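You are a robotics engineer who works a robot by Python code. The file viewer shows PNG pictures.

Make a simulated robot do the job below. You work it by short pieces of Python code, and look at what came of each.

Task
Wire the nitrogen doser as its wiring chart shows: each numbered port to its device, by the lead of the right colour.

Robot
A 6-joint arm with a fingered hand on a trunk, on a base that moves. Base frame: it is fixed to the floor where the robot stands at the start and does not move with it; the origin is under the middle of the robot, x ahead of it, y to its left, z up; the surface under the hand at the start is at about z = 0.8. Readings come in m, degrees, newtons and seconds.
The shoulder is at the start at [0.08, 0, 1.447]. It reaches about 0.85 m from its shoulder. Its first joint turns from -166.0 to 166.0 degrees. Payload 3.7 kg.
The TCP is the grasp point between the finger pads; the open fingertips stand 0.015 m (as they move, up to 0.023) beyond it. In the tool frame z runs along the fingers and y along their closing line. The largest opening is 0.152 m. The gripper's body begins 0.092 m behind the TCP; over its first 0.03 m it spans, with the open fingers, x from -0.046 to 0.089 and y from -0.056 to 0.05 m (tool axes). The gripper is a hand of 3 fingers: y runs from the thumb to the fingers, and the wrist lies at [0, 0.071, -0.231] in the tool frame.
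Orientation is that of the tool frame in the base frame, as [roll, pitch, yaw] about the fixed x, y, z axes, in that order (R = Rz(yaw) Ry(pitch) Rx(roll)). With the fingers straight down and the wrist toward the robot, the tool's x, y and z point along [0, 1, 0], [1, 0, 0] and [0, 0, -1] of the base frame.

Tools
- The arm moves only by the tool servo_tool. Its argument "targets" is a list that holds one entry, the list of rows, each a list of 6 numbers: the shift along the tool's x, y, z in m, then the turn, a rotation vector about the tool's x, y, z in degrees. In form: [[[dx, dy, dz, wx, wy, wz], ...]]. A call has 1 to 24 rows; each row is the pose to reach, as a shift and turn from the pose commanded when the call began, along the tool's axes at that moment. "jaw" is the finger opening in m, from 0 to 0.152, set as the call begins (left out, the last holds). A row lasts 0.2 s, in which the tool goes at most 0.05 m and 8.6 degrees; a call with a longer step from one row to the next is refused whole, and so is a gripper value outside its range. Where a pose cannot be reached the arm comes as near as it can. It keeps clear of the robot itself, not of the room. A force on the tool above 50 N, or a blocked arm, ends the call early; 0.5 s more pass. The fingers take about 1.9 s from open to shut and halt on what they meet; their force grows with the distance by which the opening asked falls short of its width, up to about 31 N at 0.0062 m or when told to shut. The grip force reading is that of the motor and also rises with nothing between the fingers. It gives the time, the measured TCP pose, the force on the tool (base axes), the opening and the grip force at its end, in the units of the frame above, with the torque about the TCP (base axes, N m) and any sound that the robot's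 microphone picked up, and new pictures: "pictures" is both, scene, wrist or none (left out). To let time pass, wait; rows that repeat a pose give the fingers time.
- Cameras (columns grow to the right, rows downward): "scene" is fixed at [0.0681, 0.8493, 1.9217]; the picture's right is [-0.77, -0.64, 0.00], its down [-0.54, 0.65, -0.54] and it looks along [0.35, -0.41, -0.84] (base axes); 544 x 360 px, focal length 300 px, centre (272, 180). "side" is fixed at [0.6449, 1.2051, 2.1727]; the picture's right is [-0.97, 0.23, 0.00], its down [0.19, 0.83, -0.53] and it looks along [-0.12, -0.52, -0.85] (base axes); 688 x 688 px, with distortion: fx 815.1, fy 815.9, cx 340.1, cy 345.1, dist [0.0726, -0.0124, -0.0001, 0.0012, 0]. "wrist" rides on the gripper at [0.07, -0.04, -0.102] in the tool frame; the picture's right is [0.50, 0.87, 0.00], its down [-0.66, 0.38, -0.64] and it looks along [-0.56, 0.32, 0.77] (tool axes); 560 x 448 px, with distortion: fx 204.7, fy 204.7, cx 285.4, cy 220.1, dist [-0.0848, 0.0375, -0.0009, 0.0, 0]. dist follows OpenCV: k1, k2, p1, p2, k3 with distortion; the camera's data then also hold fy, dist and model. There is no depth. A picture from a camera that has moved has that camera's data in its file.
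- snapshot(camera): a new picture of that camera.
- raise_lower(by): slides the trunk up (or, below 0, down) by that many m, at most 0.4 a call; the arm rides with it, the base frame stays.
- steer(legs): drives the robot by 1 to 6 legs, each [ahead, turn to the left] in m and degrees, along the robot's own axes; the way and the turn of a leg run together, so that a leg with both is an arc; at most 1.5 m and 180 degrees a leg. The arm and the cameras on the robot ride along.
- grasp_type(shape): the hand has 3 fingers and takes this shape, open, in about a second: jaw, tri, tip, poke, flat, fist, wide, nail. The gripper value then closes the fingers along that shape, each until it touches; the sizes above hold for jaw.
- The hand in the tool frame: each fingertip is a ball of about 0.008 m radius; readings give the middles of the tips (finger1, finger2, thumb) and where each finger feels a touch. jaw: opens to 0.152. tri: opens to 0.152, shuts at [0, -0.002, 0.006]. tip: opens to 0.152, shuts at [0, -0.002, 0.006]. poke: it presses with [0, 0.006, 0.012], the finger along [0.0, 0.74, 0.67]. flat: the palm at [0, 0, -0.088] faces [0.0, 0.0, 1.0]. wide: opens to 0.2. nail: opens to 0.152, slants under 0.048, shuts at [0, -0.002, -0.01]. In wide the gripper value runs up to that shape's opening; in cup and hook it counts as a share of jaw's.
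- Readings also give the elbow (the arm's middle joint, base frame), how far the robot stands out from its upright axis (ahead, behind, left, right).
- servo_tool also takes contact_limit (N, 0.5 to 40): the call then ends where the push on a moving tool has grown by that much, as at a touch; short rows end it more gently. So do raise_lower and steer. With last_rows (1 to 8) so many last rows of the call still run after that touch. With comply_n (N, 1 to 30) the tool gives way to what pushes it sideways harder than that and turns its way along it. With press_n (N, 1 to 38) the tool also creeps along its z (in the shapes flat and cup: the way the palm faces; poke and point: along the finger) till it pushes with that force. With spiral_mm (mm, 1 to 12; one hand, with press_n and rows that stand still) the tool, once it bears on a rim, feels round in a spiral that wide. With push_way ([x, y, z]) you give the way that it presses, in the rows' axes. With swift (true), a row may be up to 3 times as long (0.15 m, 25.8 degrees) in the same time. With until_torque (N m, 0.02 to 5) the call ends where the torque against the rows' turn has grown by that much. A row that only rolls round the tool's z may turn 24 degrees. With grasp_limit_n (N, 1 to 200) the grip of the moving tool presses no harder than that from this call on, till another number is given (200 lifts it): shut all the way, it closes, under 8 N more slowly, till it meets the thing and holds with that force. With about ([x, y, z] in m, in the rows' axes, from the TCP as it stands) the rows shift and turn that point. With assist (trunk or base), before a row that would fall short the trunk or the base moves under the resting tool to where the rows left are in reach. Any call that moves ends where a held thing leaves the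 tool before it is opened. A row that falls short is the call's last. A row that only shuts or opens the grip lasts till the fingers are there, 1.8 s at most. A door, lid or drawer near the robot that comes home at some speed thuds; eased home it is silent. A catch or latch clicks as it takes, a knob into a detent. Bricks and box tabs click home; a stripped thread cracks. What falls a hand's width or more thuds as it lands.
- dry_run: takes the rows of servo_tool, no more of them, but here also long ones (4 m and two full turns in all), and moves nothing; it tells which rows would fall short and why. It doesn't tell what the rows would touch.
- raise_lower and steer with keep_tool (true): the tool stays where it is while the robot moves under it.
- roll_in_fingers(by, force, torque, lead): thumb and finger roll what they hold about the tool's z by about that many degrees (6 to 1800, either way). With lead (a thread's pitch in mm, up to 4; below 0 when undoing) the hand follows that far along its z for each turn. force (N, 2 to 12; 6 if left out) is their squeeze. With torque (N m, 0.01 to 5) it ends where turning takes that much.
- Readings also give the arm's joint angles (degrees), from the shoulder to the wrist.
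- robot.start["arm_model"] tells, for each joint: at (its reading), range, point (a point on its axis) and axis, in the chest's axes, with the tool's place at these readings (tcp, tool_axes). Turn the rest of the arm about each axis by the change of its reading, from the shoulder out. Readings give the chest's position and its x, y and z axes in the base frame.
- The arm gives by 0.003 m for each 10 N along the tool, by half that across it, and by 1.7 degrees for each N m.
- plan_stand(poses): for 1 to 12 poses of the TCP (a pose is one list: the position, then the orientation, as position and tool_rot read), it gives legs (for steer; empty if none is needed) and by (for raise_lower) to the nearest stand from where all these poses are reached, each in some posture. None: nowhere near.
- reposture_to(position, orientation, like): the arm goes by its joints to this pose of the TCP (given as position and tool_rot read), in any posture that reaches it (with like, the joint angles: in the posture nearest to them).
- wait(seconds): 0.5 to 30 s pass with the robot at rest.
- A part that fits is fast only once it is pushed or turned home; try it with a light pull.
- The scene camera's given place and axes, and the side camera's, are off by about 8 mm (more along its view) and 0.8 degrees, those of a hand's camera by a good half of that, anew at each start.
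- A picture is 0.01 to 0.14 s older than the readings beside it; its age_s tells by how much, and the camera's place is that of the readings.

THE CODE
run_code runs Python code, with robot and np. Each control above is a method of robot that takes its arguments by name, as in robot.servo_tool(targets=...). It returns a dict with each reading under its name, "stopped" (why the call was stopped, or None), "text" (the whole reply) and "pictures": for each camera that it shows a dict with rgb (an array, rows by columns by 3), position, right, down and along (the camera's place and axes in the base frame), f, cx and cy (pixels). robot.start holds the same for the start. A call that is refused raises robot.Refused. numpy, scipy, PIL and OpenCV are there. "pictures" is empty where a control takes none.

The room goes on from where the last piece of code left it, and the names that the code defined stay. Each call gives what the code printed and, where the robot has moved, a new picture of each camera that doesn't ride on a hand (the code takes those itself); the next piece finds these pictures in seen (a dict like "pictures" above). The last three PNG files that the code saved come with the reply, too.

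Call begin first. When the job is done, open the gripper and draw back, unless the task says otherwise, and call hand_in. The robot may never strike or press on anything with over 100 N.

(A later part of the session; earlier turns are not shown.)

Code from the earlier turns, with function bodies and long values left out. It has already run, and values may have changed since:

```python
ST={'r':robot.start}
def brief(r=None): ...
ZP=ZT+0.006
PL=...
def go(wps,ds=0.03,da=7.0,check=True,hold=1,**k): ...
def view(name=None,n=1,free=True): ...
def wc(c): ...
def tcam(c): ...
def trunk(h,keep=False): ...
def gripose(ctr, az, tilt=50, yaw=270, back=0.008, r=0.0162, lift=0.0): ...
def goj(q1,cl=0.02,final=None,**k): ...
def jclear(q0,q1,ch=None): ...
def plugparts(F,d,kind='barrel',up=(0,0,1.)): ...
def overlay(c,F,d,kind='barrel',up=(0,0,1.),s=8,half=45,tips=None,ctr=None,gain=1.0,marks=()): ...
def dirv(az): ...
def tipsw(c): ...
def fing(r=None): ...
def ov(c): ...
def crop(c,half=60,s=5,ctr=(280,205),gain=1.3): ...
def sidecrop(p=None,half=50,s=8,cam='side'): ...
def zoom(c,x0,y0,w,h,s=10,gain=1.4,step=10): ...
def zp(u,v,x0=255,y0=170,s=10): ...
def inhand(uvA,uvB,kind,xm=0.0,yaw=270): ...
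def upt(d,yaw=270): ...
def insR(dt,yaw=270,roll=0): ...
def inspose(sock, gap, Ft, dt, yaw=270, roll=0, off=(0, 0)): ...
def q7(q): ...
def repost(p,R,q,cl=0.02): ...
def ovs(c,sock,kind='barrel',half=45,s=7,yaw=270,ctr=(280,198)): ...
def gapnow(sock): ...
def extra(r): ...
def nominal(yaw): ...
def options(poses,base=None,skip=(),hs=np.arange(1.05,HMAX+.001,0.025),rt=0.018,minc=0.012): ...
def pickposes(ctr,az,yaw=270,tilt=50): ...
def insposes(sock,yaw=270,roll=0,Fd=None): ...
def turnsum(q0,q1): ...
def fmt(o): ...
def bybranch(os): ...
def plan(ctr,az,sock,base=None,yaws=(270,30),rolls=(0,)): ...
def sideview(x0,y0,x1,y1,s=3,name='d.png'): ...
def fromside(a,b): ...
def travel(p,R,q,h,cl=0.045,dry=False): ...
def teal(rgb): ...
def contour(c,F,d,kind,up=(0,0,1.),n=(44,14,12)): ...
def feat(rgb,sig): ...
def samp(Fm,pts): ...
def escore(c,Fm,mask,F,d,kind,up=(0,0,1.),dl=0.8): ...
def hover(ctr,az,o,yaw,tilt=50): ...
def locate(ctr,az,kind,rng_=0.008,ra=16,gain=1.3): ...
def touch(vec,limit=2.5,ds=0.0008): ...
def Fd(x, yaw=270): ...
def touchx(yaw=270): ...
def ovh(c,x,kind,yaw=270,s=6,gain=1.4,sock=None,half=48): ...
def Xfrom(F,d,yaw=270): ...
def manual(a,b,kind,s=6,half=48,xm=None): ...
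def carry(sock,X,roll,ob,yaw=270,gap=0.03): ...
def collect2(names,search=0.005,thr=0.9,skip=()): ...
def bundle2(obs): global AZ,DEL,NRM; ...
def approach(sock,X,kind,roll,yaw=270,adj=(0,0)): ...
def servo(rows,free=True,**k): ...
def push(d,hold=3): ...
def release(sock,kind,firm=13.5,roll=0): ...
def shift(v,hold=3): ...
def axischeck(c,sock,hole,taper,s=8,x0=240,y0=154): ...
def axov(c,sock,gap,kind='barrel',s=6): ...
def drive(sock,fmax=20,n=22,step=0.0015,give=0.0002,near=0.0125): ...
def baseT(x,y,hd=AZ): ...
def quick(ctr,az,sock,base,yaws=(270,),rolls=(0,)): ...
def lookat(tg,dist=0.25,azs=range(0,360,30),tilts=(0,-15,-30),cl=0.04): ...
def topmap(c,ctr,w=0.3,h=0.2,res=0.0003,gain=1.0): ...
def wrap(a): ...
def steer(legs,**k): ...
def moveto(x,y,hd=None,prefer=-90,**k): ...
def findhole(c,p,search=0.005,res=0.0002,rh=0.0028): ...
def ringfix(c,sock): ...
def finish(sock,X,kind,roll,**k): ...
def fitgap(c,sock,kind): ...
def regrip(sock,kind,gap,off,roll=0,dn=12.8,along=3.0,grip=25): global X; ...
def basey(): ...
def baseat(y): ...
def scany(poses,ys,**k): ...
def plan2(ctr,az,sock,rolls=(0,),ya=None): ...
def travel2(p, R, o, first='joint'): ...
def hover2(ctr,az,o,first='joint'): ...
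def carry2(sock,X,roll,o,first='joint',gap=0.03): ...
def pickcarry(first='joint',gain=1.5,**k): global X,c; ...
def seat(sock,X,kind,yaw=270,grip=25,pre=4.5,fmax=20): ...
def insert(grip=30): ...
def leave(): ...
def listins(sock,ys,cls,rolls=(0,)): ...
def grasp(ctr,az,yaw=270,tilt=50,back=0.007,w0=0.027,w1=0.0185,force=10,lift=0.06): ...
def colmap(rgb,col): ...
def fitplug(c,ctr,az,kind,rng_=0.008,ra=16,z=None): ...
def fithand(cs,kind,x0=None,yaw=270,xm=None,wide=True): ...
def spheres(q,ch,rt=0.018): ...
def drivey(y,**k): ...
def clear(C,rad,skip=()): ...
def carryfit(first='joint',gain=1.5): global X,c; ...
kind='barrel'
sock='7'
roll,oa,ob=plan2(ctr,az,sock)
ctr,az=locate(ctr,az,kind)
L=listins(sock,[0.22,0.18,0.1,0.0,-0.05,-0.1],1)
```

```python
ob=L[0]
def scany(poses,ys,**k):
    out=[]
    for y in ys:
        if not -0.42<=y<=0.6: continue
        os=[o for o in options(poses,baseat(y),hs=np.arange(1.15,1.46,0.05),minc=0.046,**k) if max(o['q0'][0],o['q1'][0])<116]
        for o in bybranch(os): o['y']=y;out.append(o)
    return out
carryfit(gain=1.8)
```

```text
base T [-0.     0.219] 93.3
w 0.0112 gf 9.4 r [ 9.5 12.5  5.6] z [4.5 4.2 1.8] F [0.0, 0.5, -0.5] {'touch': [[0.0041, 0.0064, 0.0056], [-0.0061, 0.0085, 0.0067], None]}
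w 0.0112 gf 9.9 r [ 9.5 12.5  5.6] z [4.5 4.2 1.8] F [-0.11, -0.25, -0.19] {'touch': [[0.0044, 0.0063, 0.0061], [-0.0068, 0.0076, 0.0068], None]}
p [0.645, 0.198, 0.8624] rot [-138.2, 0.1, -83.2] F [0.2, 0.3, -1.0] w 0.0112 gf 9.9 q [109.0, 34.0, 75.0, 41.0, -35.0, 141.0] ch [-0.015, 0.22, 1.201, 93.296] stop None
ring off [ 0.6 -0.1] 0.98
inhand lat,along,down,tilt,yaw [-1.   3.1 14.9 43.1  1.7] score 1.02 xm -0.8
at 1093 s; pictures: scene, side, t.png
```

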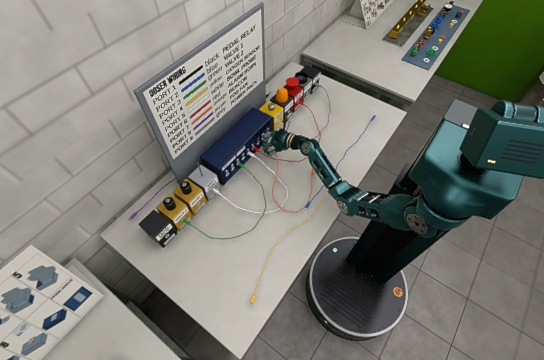

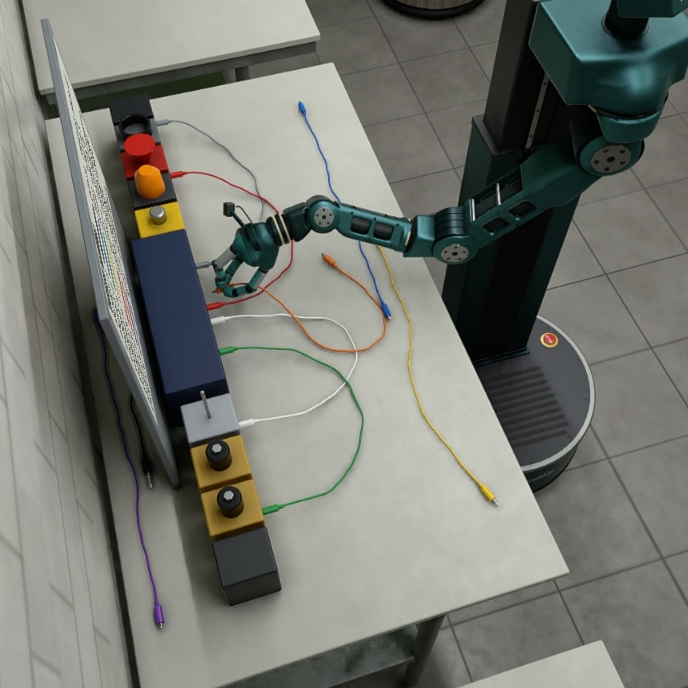

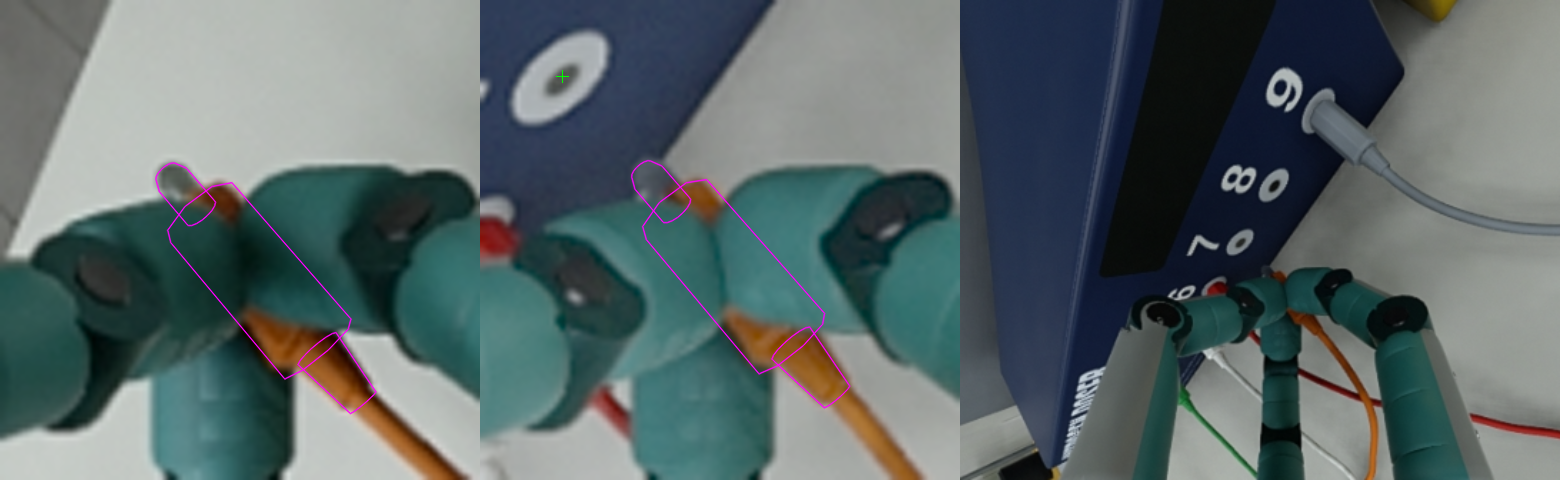

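```python
ok=insert(grip=28)
```

```text
ring off [ 1.1 -1.7] 0.97
stopped True pin depth mm -0.2
w 0.0112 gf 10.3 r [ 9.5 12.5  5.6] z [4.5 4.2 1.8] F [-0.57, -0.17, 0.06] {'touch': [[0.0036, 0.0053, 0.0069], [-0.0064, 0.0079, 0.007], None]}
29.5:2.9(-0.2,0.5) 29.5:2.9(-0.3,0.3) 28.2:2.6(-0.4,0.6) 28.0:3.5(-0.5,0.3) 26.6:4.6(-0.6,0.4) depth 3.0 26.7:1.7(-0.8,0.2) eased 25.6:1.4(-0.0,-0.0) lowered 26.1:1.3(0.4,0.1)
w 0.0105 gf 28.2 r [10.3 11.5  0.8] z [ 4.5  5.2 -0.6] F [-1.09, 0.2, -0.07] {'touch': [[0.0051, 0.0068, 0.0098], [-0.0062, 0.0082, 0.0103], None]}
  >> ['heard: snap']
25.9:3.3(-0.3,-0.8) 26.0:7.5(-0.1,0.3) 25.7:10.0(0.2,0.6) 23.7:11.1(-0.1,0.1) 22.8:12.3(-0.4,-0.1) 22.0:10.9(0.2,0.3) 21.5:11.2(0.3,0.5) 20.2:12.0(1.1,0.4) snap 19.8:14.4(0.9,1.0) 19.1:15.9(0.8,1.0)
w 0.011 gf 27.6 r [11.6 11.2  1.2] z [ 5.   4.9 -1.9] F [-15.87, -0.32, 1.03] {'touch': [[0.0045, 0.0058, 0.0078], [-0.0054, 0.0072, 0.0089], None]}
SNAP
unloaded [ 1.2 -1.2  1.8] back 6 [ 2.  -0.9  1.7]
w 0.0165 gf 0.0 r [17.7 17.2 16.3] z [5.8 6.5 6. ] F [0.05, 0.12, -0.13] {}
at 1142 s; pictures: scene, side, f.png
```

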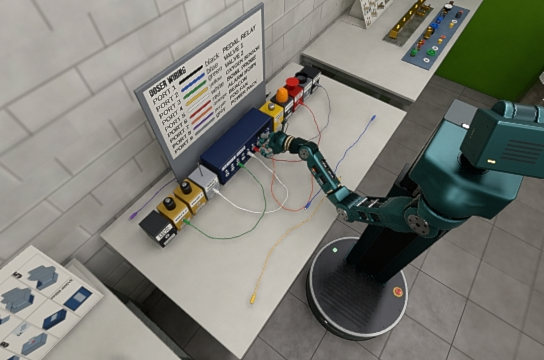

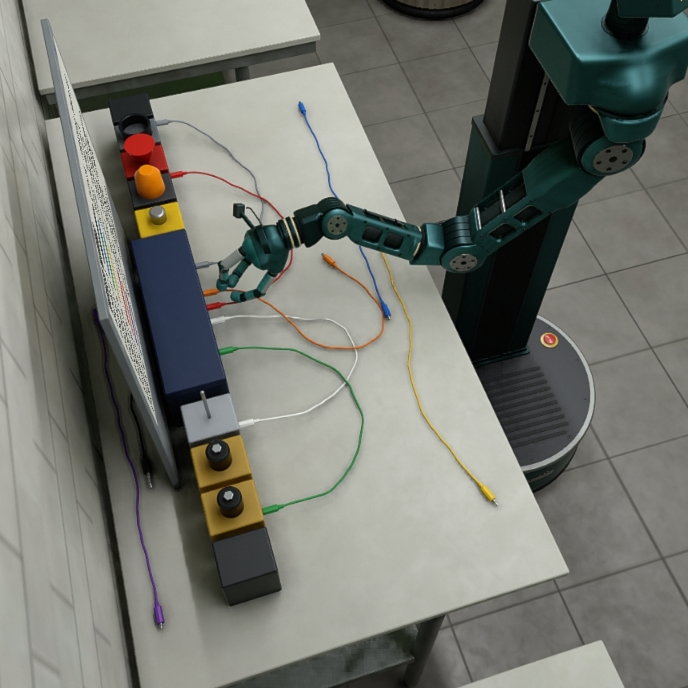

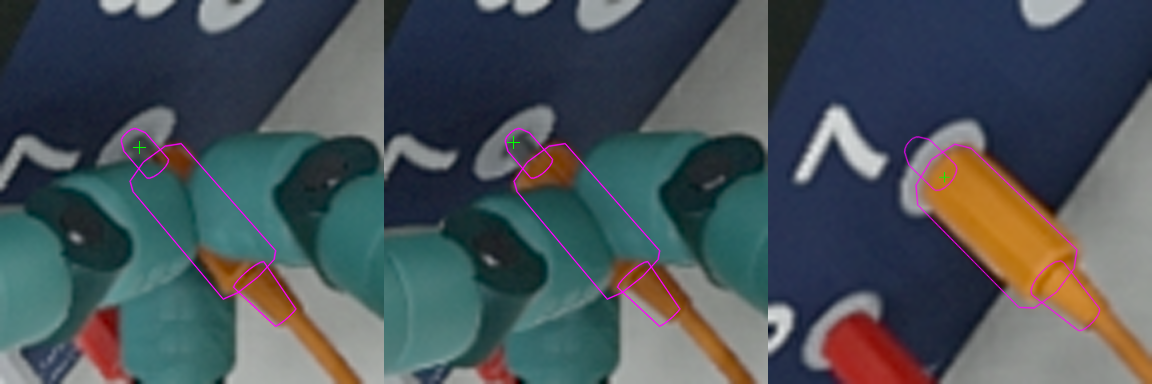

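```python
ST['sv']=(0,0,1);ctr,az=fromside((329,261),(321.5,253.5));kind='barrel';sock='beacon';print(ctr,az)
roll,oa,ob=plan2(ctr,az,sock)
leave();hover2(ctr,az,oa);brief()
ctr,az=locate(ctr,az,kind,0.01,24)
```

```text
[0.4219 0.1472 0.8065] -64.79600807639201
26 roll 0 | y=0.22 h=1.350 m=35 cl=0.054 q=[78, 7, 83, -90, -80, -91] | y=-0.03 h=1.200 m=13 cl=0.056 q=[110, 24, 95, -144, 37, -31] | turn 91
25 roll 0 | y=0.07 h=1.200 m=15 cl=0.050 q=[57, 20, 98, -95, -100, -119] | y=-0.03 h=1.200 m=13 cl=0.056 q=[110, 24, 95, -144, 37, -31] | turn 115
p [0.4011, 0.1862, 0.8501] rot [-130.0, 0.0, -154.6] F [0.8, -0.3, 0.2] w 0.0295 gf 0.0 q [78.0, 8.0, 73.0, -92.0, -80.0, -82.0] ch [-0.016, 0.22, 1.351, 93.296] stop None
plug [0.4197 0.1426 0.8065] -60.9 score 1.96 moved [-2.2 -4.6  0. ]
at 1152 s; pictures: scene, side, t.png
```

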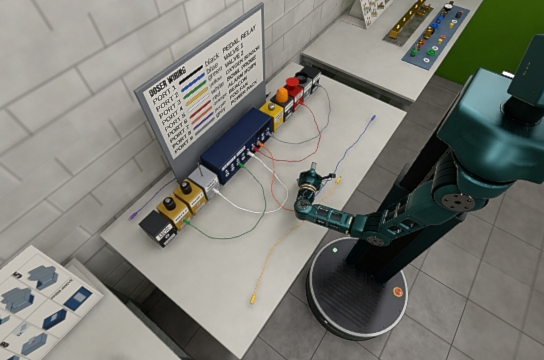

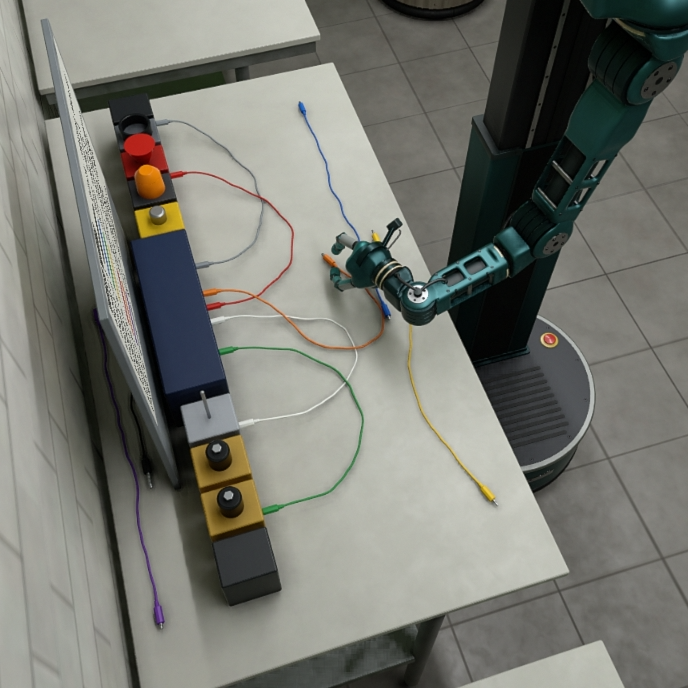

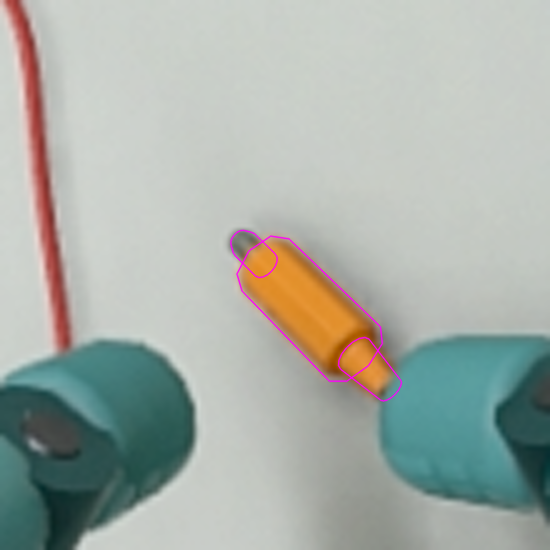

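```python
pickcarry(first='drive',gain=1.7)
```

```text
w 0.0127 gf 10.5 r [11.5 10.1  6.4] z [3.7 5.1 2.6] F [-0.15, -0.11, 0.22] {'touch': [[0.0056, 0.0075, 0.0094], [-0.0051, 0.0072, 0.0086], None]}
touches True 0.8219 True 0.8201 nominal 0.8186 asked 0.007
w 0.0127 gf 10.4 r [11.5 10.1  6.4] z [3.7 5.1 2.6] F [-0.12, 0.27, -0.63] {'touch': [[0.0058, 0.0081, 0.0088], [-0.0047, 0.0074, 0.0093], None]}
inhand lat,along,down,tilt,yaw [ 0.6  2.7 14.3 43.4  2.4] score 1.06 xm 0.4
base T [-0.001 -0.029] 94.2
w 0.0128 gf 10.0 r [11.5 10.1  6.4] z [3.7 5.1 2.6] F [0.2, 0.1, -0.6] {'touch': [[0.0058, 0.0069, 0.0065], [-0.0047, 0.0067, 0.0076], None]}
w 0.0128 gf 9.9 r [11.5 10.1  6.4] z [3.7 5.1 2.6] F [-0.22, -0.14, -0.27] {'touch': [[0.0052, 0.0062, 0.0072], [-0.0051, 0.0073, 0.0084], None]}
p [0.6603, -0.0504, 0.8627] rot [-136.3, -0.1, -83.9] F [-1.1, -0.1, -0.4] w 0.0128 gf 9.9 q [110.0, 33.0, 75.0, -137.0, 32.0, -41.0] ch [0.001, -0.027, 1.199, 94.157] stop None
ring off [1.3 1. ] 0.97
inhand lat,along,down,tilt,yaw [ 0.1  3.8 14.6 43.5  2.2] score 1.0 xm 0.0
at 1189 s; pictures: scene, side, t.png
```

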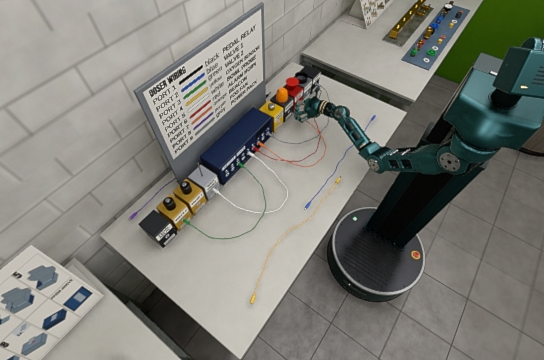

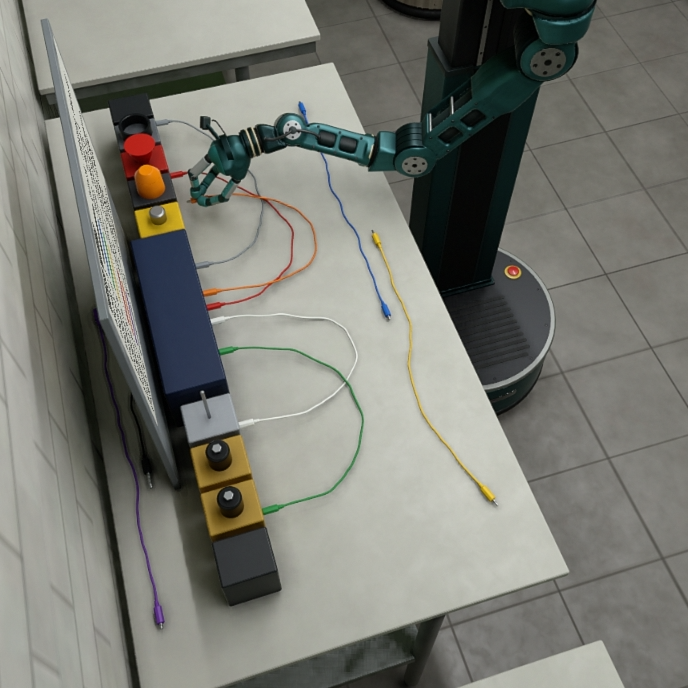

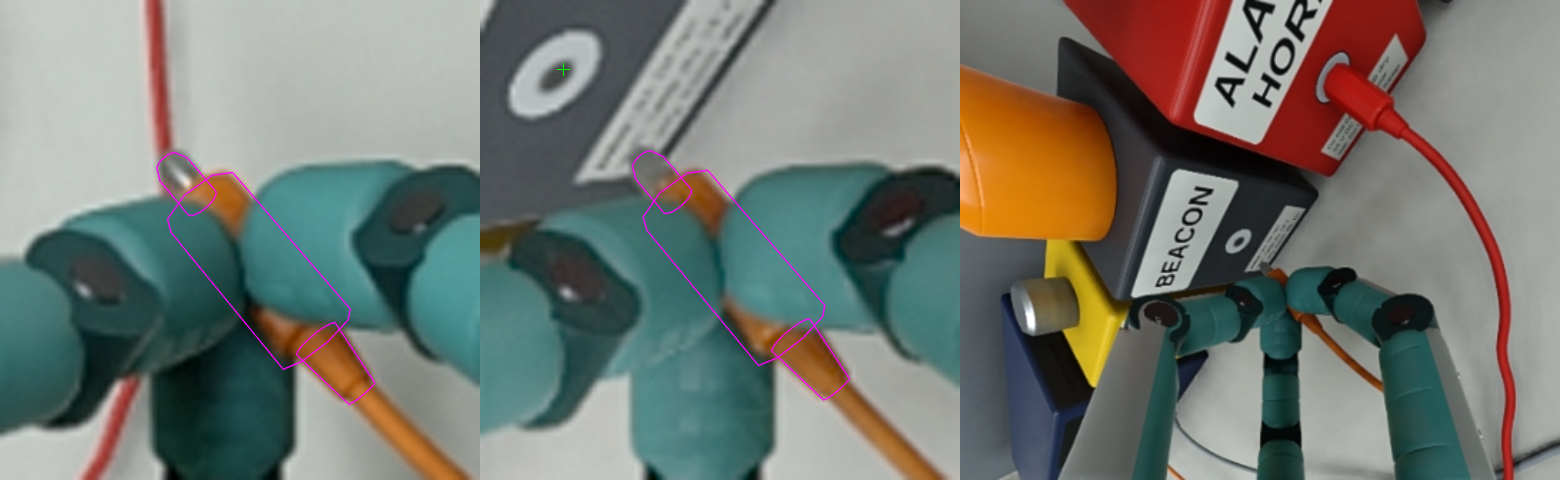

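```python
ok=insert(grip=28)
```

```text
ring off [ 1.5 -1.1] 0.98
stopped True pin depth mm 0.4
w 0.0128 gf 9.8 r [11.5 10.9  6.4] z [3.7 3.9 2.6] F [-0.74, 0.06, 0.0] {'touch': [[0.0054, 0.007, 0.0082], [-0.004, 0.0064, 0.0074], None]}
30.1:2.2(-0.3,-0.0) 29.0:3.6(-0.5,-0.3) 28.5:4.5(-0.2,-0.2) depth 2.2 28.7:1.2(0.4,0.4) eased 28.6:0.9(0.1,-0.4) lowered 28.8:0.5(-0.0,-0.0)
w 0.0111 gf 28.1 r [12.3 11.8  0.3] z [ 5.1  5.8 -1. ] F [-0.35, -0.05, -0.14] {'touch': [[0.006, 0.0075, 0.0107], [-0.0051, 0.0077, 0.0116], None]}
  >> ['heard: snap']
28.7:2.7(-0.3,0.3) 28.1:4.5(-0.4,-0.0) 27.5:8.0(0.0,0.3) 24.3:9.8(0.3,-0.0) 24.3:9.3(0.1,-0.9) 25.8:13.3(0.7,-0.1) 21.7:11.7(0.1,-0.2) 20.8:10.5(0.2,-0.3) snap 20.1:10.5(0.4,-0.5) 20.0:13.6(1.3,0.2)
w 0.0112 gf 28.1 r [11.6  9.6  1.1] z [ 3.9  4.8 -2.1] F [-13.69, 0.3, 0.22] {'touch': [[0.0047, 0.0068, 0.0088], [-0.0058, 0.0058, 0.0096], None]}
SNAP
unloaded [-1.1  0.2  0.8] back 5 [1.  0.8 1.2]
w 0.0161 gf 0.0 r [15.9 16.8 16.5] z [6.3 6.3 6.2] F [0.18, -0.06, -0.08] {}
at 1233 s; pictures: scene, side, f.png
```

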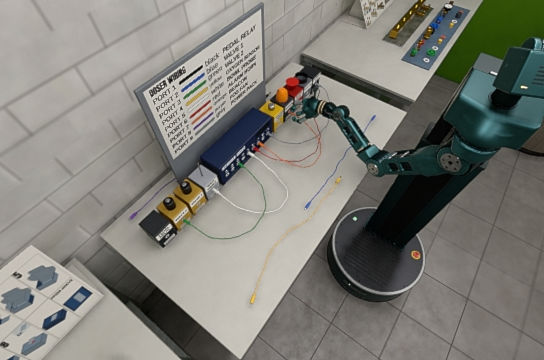

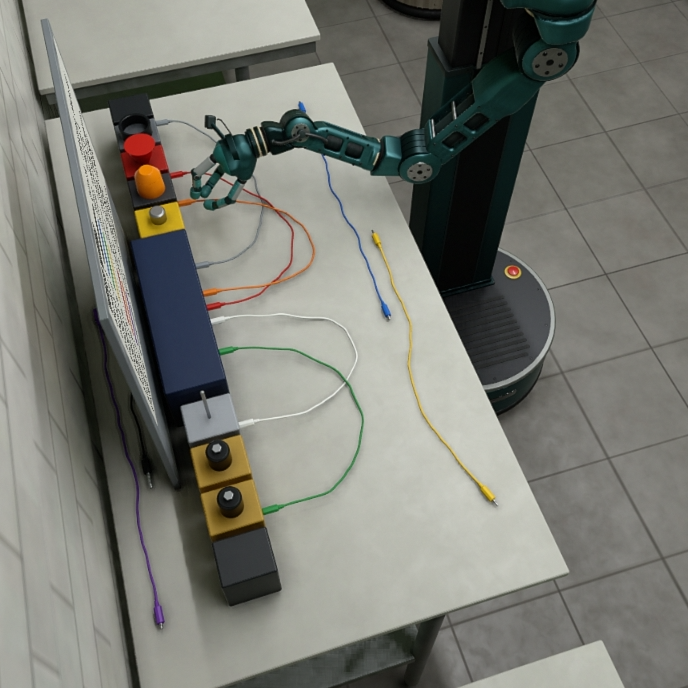

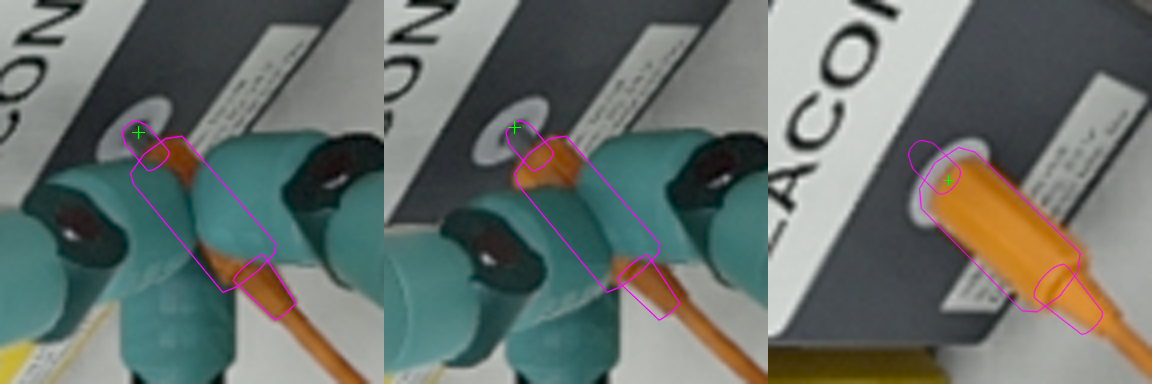

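```python
COL='yellow';ctr,az=PL['yellowL'];kind='jack';sock='4'
roll,oa,ob=plan2(ctr,az,sock)
leave();hover2(ctr,az,oa);brief()
ctr,az=locate(ctr,az,kind)
```

```text
28 roll 0 | y=0.28 h=1.200 m=18 cl=0.050 q=[78, 23, 93, 93, -97, 116] | y=0.28 h=1.200 m=11 cl=0.062 q=[105, 22, 99, 25, -36, 158] | turn 113
28 roll 0 | y=0.33 h=1.200 m=11 cl=0.047 q=[85, 22, 95, 97, -103, 118] | y=0.33 h=1.200 m=14 cl=0.052 q=[111, 25, 95, 37, -38, 149] | turn 112
base T [-0.     0.283] 93.6
p [0.2846, 0.6809, 0.8497] rot [-129.9, 0.1, 23.7] F [0.0, -0.3, -0.4] w 0.0294 gf 0.1 q [78.0, 21.0, 87.0, 92.0, -97.0, 108.0] ch [-0.02, 0.284, 1.203, 93.601] stop None
plug [0.2636 0.7176 0.8065] 111.8 score 2.0 moved [-2.3 -3.8  0. ]
at 1247 s; pictures: scene, side, t.png
```

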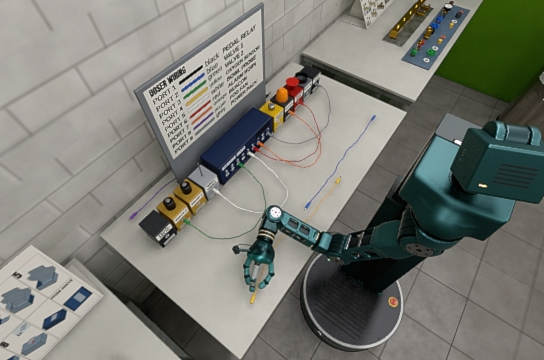

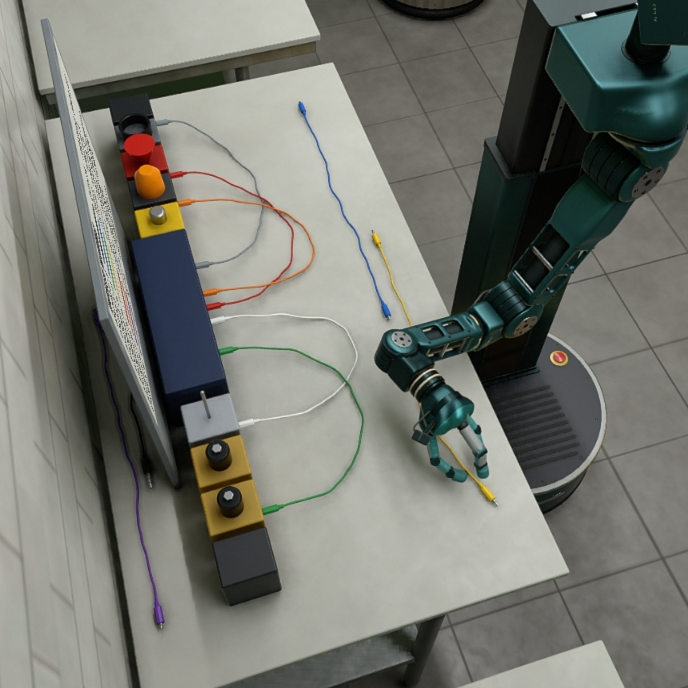

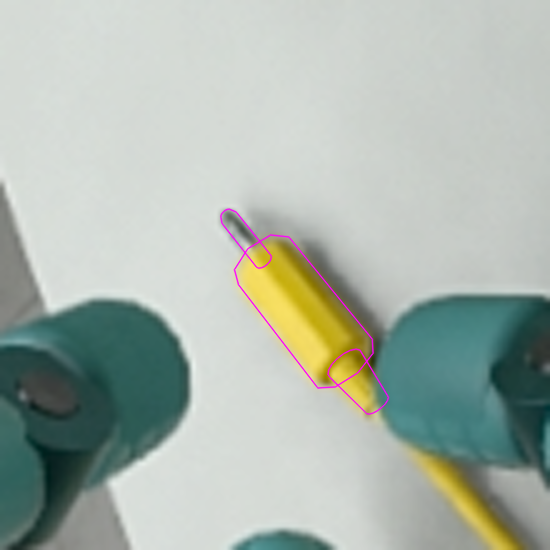

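```python
pickcarry(gain=1.8)
```

```text
w 0.0147 gf 9.8 r [13.4 12.5  6.2] z [5.1 4.1 0.1] F [-0.02, 0.03, -0.03] {'touch': [[0.0052, 0.0081, 0.0056], [-0.0047, 0.0081, 0.0058], None]}
touches True 0.8209 True 0.8207 nominal 0.8186 asked 0.007
w 0.0147 gf 9.9 r [13.4 12.5  6.2] z [5.1 4.1 0.1] F [0.09, 0.18, -0.25] {'touch': [[0.0057, 0.008, 0.0053], [-0.0052, 0.0092, 0.0061], None]}
inhand lat,along,down,tilt,yaw [ 0.2  1.2 14.2 43.9  2.1] score 1.37 xm 0.2
w 0.0147 gf 10.0 r [13.4 12.5  6.2] z [5.1 4.1 0.1] F [-0.1, 0.0, 0.8] {'touch': [[0.0057, 0.0081, 0.0057], [-0.005, 0.0075, 0.0062], None]}
w 0.0147 gf 10.0 r [13.4 11.7  6.2] z [5.1 4.1 0.1] F [0.07, 0.14, 0.03] {'touch': [[0.0045, 0.0074, 0.006], [-0.0056, 0.008, 0.0056], None]}
p [0.6379, 0.3068, 0.863] rot [-136.0, 0.0, -83.8] F [0.9, 0.4, 0.5] w 0.0147 gf 10.0 q [104.0, 30.0, 80.0, 33.0, -30.0, 149.0] ch [-0.021, 0.284, 1.201, 93.601] stop None
ring off [-0.7  0.8] 0.95
inhand lat,along,down,tilt,yaw [-0.4  2.5 14.9 43.1  1.9] score 1.14 xm -0.4
at 1280 s; pictures: scene, side, t.png
```

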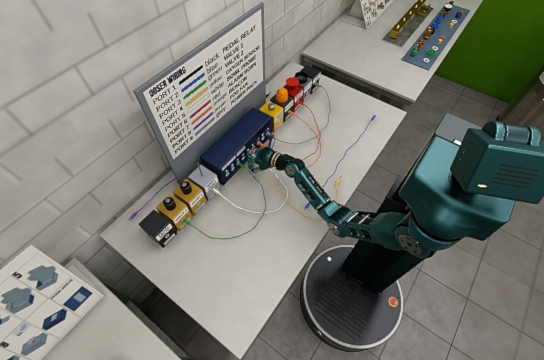

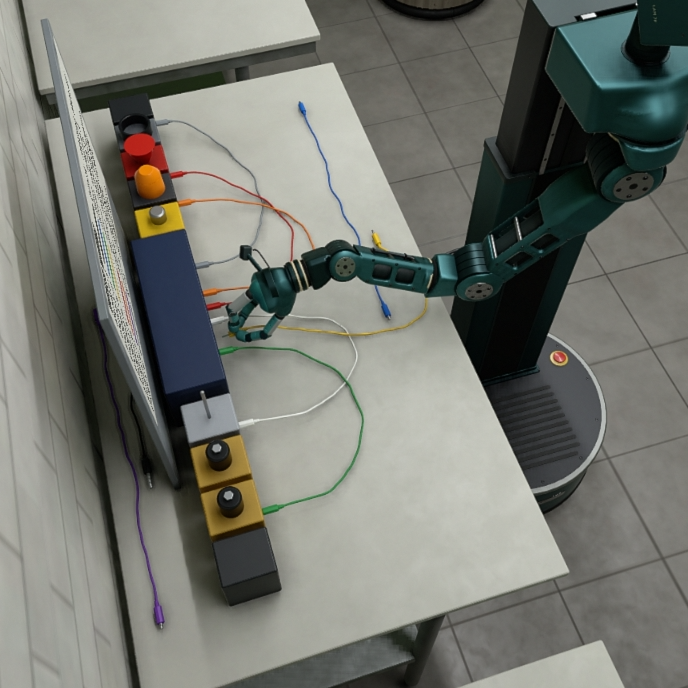

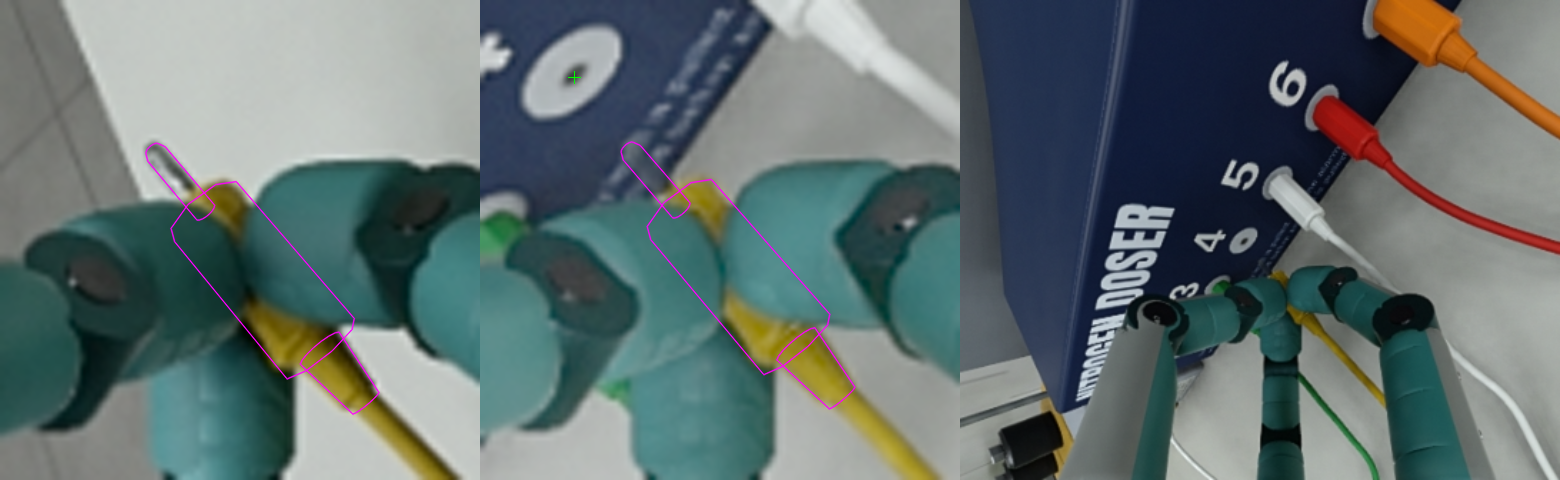

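```python
ok=insert(grip=28)
```

```text
ring off [-0.  -0.6] 0.95
stopped False pin depth mm 3.1
w 0.0147 gf 9.4 r [13.4 11.7  6.2] z [5.1 4.1 0.1] F [-1.87, -0.37, 0.14] {'touch': [[0.0051, 0.0078, 0.0061], [-0.005, 0.0071, 0.0062], None]}
30.3:3.3(0.2,0.4) 29.6:5.0(-0.1,0.8) depth 4.6 29.0:1.3(0.1,0.4) eased 28.9:0.6(0.2,-0.0) lowered 29.9:0.6(-0.2,0.4)
w 0.0124 gf 27.6 r [11.1 11.4  1.9] z [ 3.5  4.3 -1.9] F [-1.35, 0.0, -0.26] {'touch': [[0.005, 0.0073, 0.0095], [-0.005, 0.0074, 0.01], None]}
  >> ['heard: snap']
29.0:3.5(0.1,0.3) 27.9:3.9(0.0,-0.2) 27.7:4.3(0.1,-0.4) 26.6:6.2(0.0,0.3) 26.2:8.7(0.4,0.7) 25.2:10.6(-0.2,0.8) 24.3:12.6(-0.3,1.5) 22.4:13.5(0.3,0.4) 19.9:9.1(0.8,0.7) 18.6:10.9(0.7,1.4) snap 18.5:10.6(0.5,1.3) 19.3:12.3(1.3,1.3)
w 0.0129 gf 28.2 r [11.1 11.4  1.9] z [ 3.5  4.3 -1.9] F [-12.33, 0.46, 1.34] {'touch': [[0.0054, 0.0063, 0.0071], [-0.0052, 0.0074, 0.0068], None]}
SNAP
19.3:13.4 19.0:15.4 unloaded [-1.3  0.6  1.3] back 6 [ 1.4 -0.   1.7]
w 0.0176 gf 0.0 r [15.9 15.9 17.3] z [6.2 6.4 6.2] F [0.15, 0.07, 0.21] {}
at 1337 s; pictures: scene, side, f.png
```

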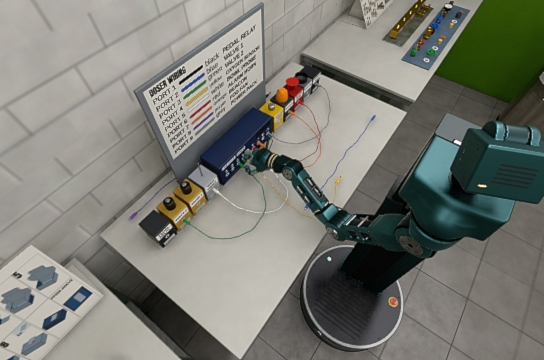

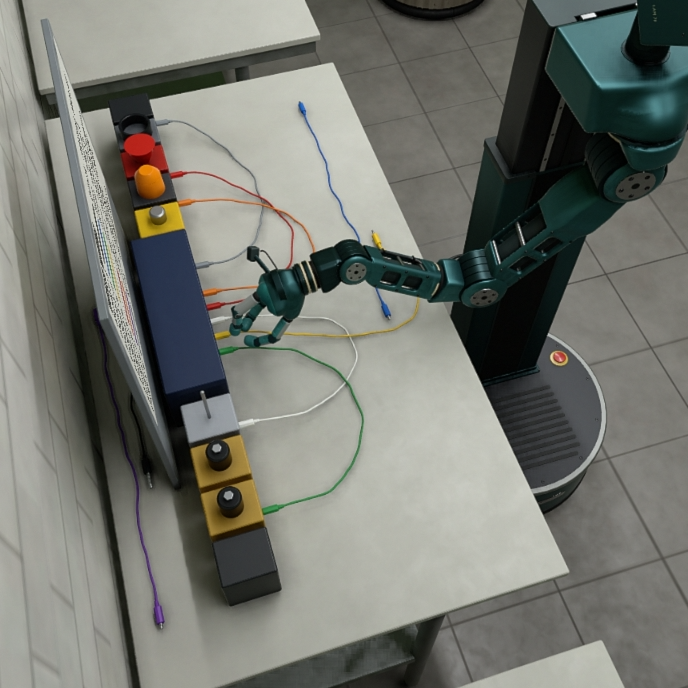

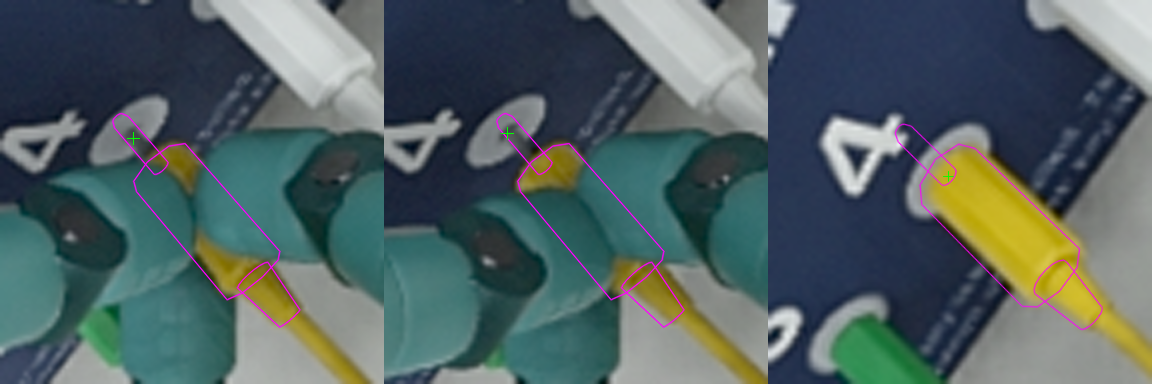

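```python
ctr,az=np.array([0.3095,0.109,ZP]),-85;kind='jack';sock='oxy'
roll,oa,ob=plan2(ctr,az,sock)
leave();hover2(ctr,az,oa);brief()
ctr,az=locate(ctr,az,kind,0.01,24)
```

```text
29 roll 0 | y=0.28 h=1.350 m=28 cl=0.054 q=[92, 2, 90, -90, -87, -92] | y=-0.34 h=1.150 m=23 cl=0.046 q=[57, 35, 87, -48, -46, -141] | turn 91
27 roll 0 | y=0.26 h=1.200 m=23 cl=0.047 q=[86, 7, 117, -91, -92, -124] | y=-0.34 h=1.150 m=23 cl=0.046 q=[57, 35, 87, -48, -46, -141] | turn 90
p [0.3061, 0.1531, 0.8507] rot [-129.9, 0.0, -175.2] F [0.7, -0.5, -0.4] w 0.031 gf 0.1 q [92.0, 4.0, 79.0, -90.0, -88.0, -83.0] ch [-0.021, 0.284, 1.351, 93.601] stop None
plug [0.3082 0.1103 0.8065] -84.2 score 1.85 moved [-1.3  1.3  0. ]
at 1347 s; pictures: scene, side, t.png
```

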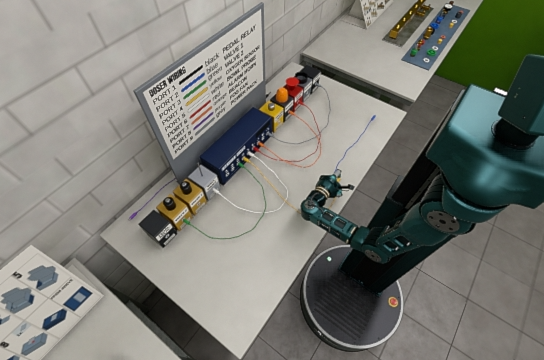

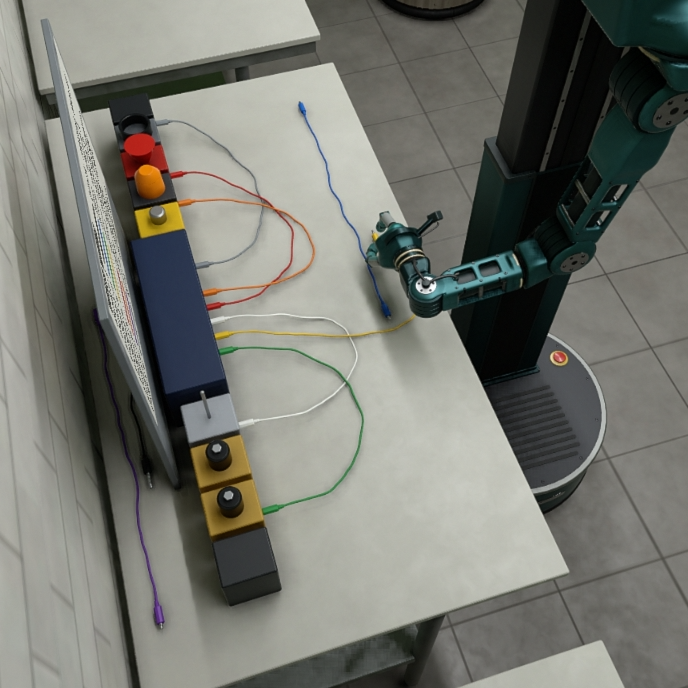

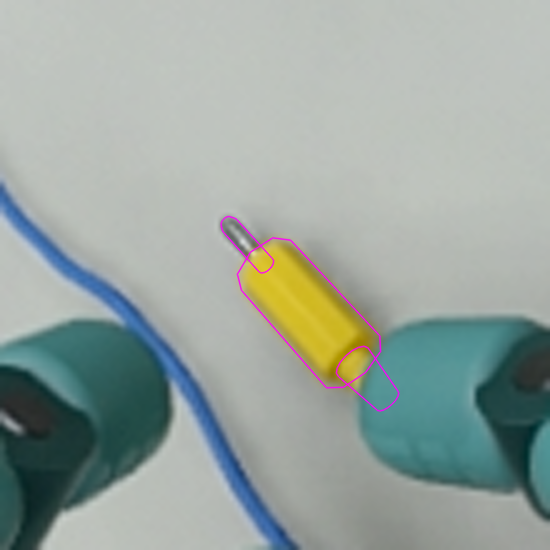

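```python
L=listins(sock,[0.04,0.06],-1);ob=L[-1]
pickcarry(gain=1.4)
```

```text
0 roll 0 y=0.04 h=1.200 m=12 cl=0.062 q=[108, 23, 97, -148, 37, -27]
1 roll 0 y=0.06 h=1.200 m=14 cl=0.054 q=[111, 24, 95, -144, 38, -31]
w 0.0114 gf 10.4 r [13.5 13.5  4.5] z [6.7 5.  1.8] F [0.11, 0.03, -0.13] {'touch': [[0.0054, 0.008, 0.0055], [-0.006, 0.0075, 0.0059], None]}
touches True 0.8197 True 0.8208 nominal 0.8186 asked 0.007
w 0.0114 gf 10.2 r [13.5 13.5  4.5] z [6.7 5.  1.8] F [-0.19, 0.1, -0.06] {'touch': [[0.0056, 0.0077, 0.0056], [-0.0063, 0.0071, 0.006], None]}
inhand lat,along,down,tilt,yaw [-0.2  1.7 14.5 46.7  1.6] score 1.35 xm -0.2
base T [-0.     0.059] 94.5
w 0.0111 gf 9.7 r [13.2 13.3  4.5] z [6.  5.  1.8] F [-0.5, -0.7, -0.5] {'touch': [[0.0058, 0.0081, 0.0063], [-0.0062, 0.0074, 0.006], None]}
w 0.0111 gf 10.4 r [13.2 13.3  4.5] z [6.  5.  1.8] F [-0.19, 0.22, -0.13] {'touch': [[0.0064, 0.0083, 0.0053], [-0.0059, 0.0076, 0.0055], None]}
p [0.6555, 0.0354, 0.8613] rot [-133.1, -0.3, -84.4] F [0.6, 0.6, -0.3] w 0.0111 gf 10.4 q [110.0, 31.0, 75.0, -131.0, 29.0, -46.0] ch [-0.005, 0.061, 1.202, 94.491] stop None
ring off [0.5 0.5] 0.92
inhand lat,along,down,tilt,yaw [-0.   1.9 14.6 45.8  1.9] score 1.35 xm 0.2
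at 1380 s; pictures: scene, side, t.png
```

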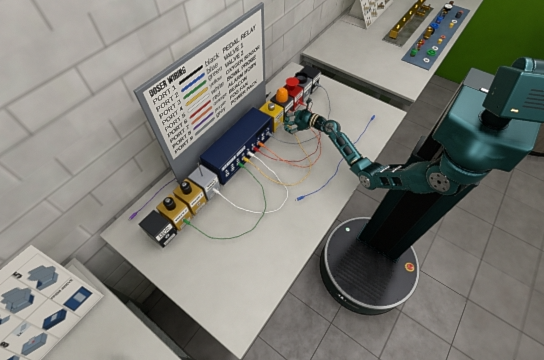

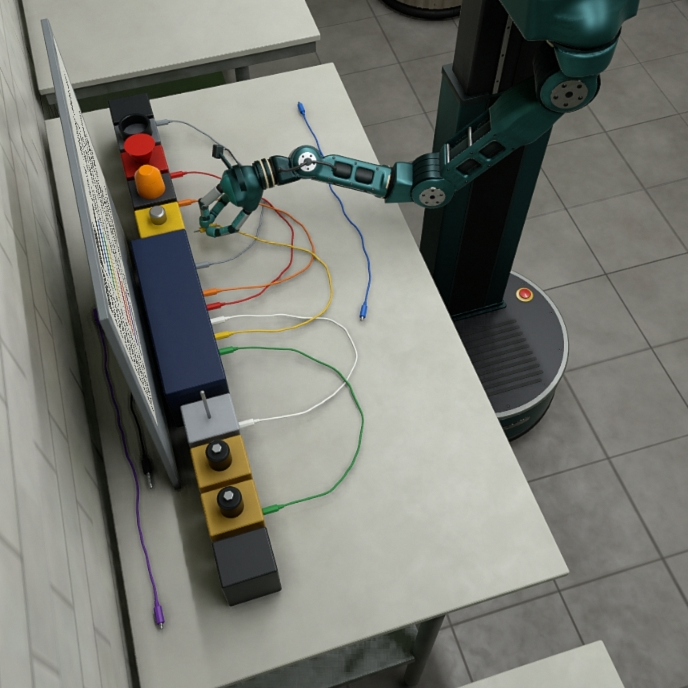

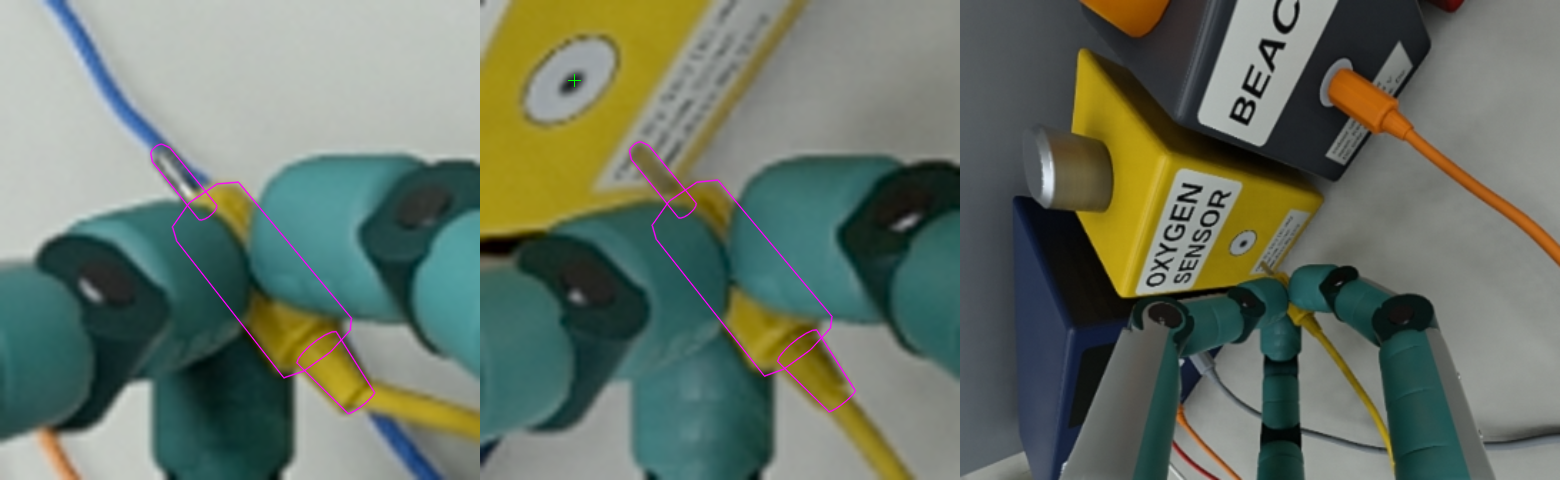

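```python
ok=insert(grip=28)
```

```text
ring off [-0.6  1.1] 0.92
stopped True pin depth mm 2.3
w 0.0111 gf 9.3 r [13.2 13.3  4.5] z [6.  5.  1.8] F [-0.56, -0.36, 0.09] {'touch': [[0.0057, 0.0077, 0.0058], [-0.0057, 0.0079, 0.0063], None]}
31.3:1.9(-0.7,0.0) 31.5:3.0(0.1,-0.2) 31.0:4.7(-0.6,0.5) depth 3.2 30.0:0.7(-1.1,-0.8) eased 30.3:1.4(-0.6,0.2) lowered 30.3:1.8(-0.2,0.2)
w 0.0116 gf 27.5 r [12.5 11.   0.4] z [ 4.1  4.5 -1.4] F [-1.51, 0.02, 0.07] {'touch': [[0.0067, 0.0082, 0.0108], [-0.0062, 0.007, 0.0114], None]}
29.1:3.4(0.2,-0.3) 29.0:4.4(0.1,-0.2) 25.7:4.8(0.1,0.0) 26.2:7.5(1.2,0.8) 26.1:9.0(0.4,1.7) 25.7:12.4(0.9,1.1) 21.9:7.3(0.8,0.7) 21.5:10.5(1.6,0.4) 19.3:6.6(1.3,1.6) 19.1:9.4(0.8,0.7) 14.6:6.2(1.2,1.7)
w 0.0109 gf 28.2 r [9.8 9.8 0.4] z [ 3.8  3.7 -1.4] F [-6.28, 0.78, 1.66] {'touch': [None, [-0.0054, 0.0067, 0.0077], None]}
NOT SEATED
at 1417 s; pictures: scene, side, f.png
```

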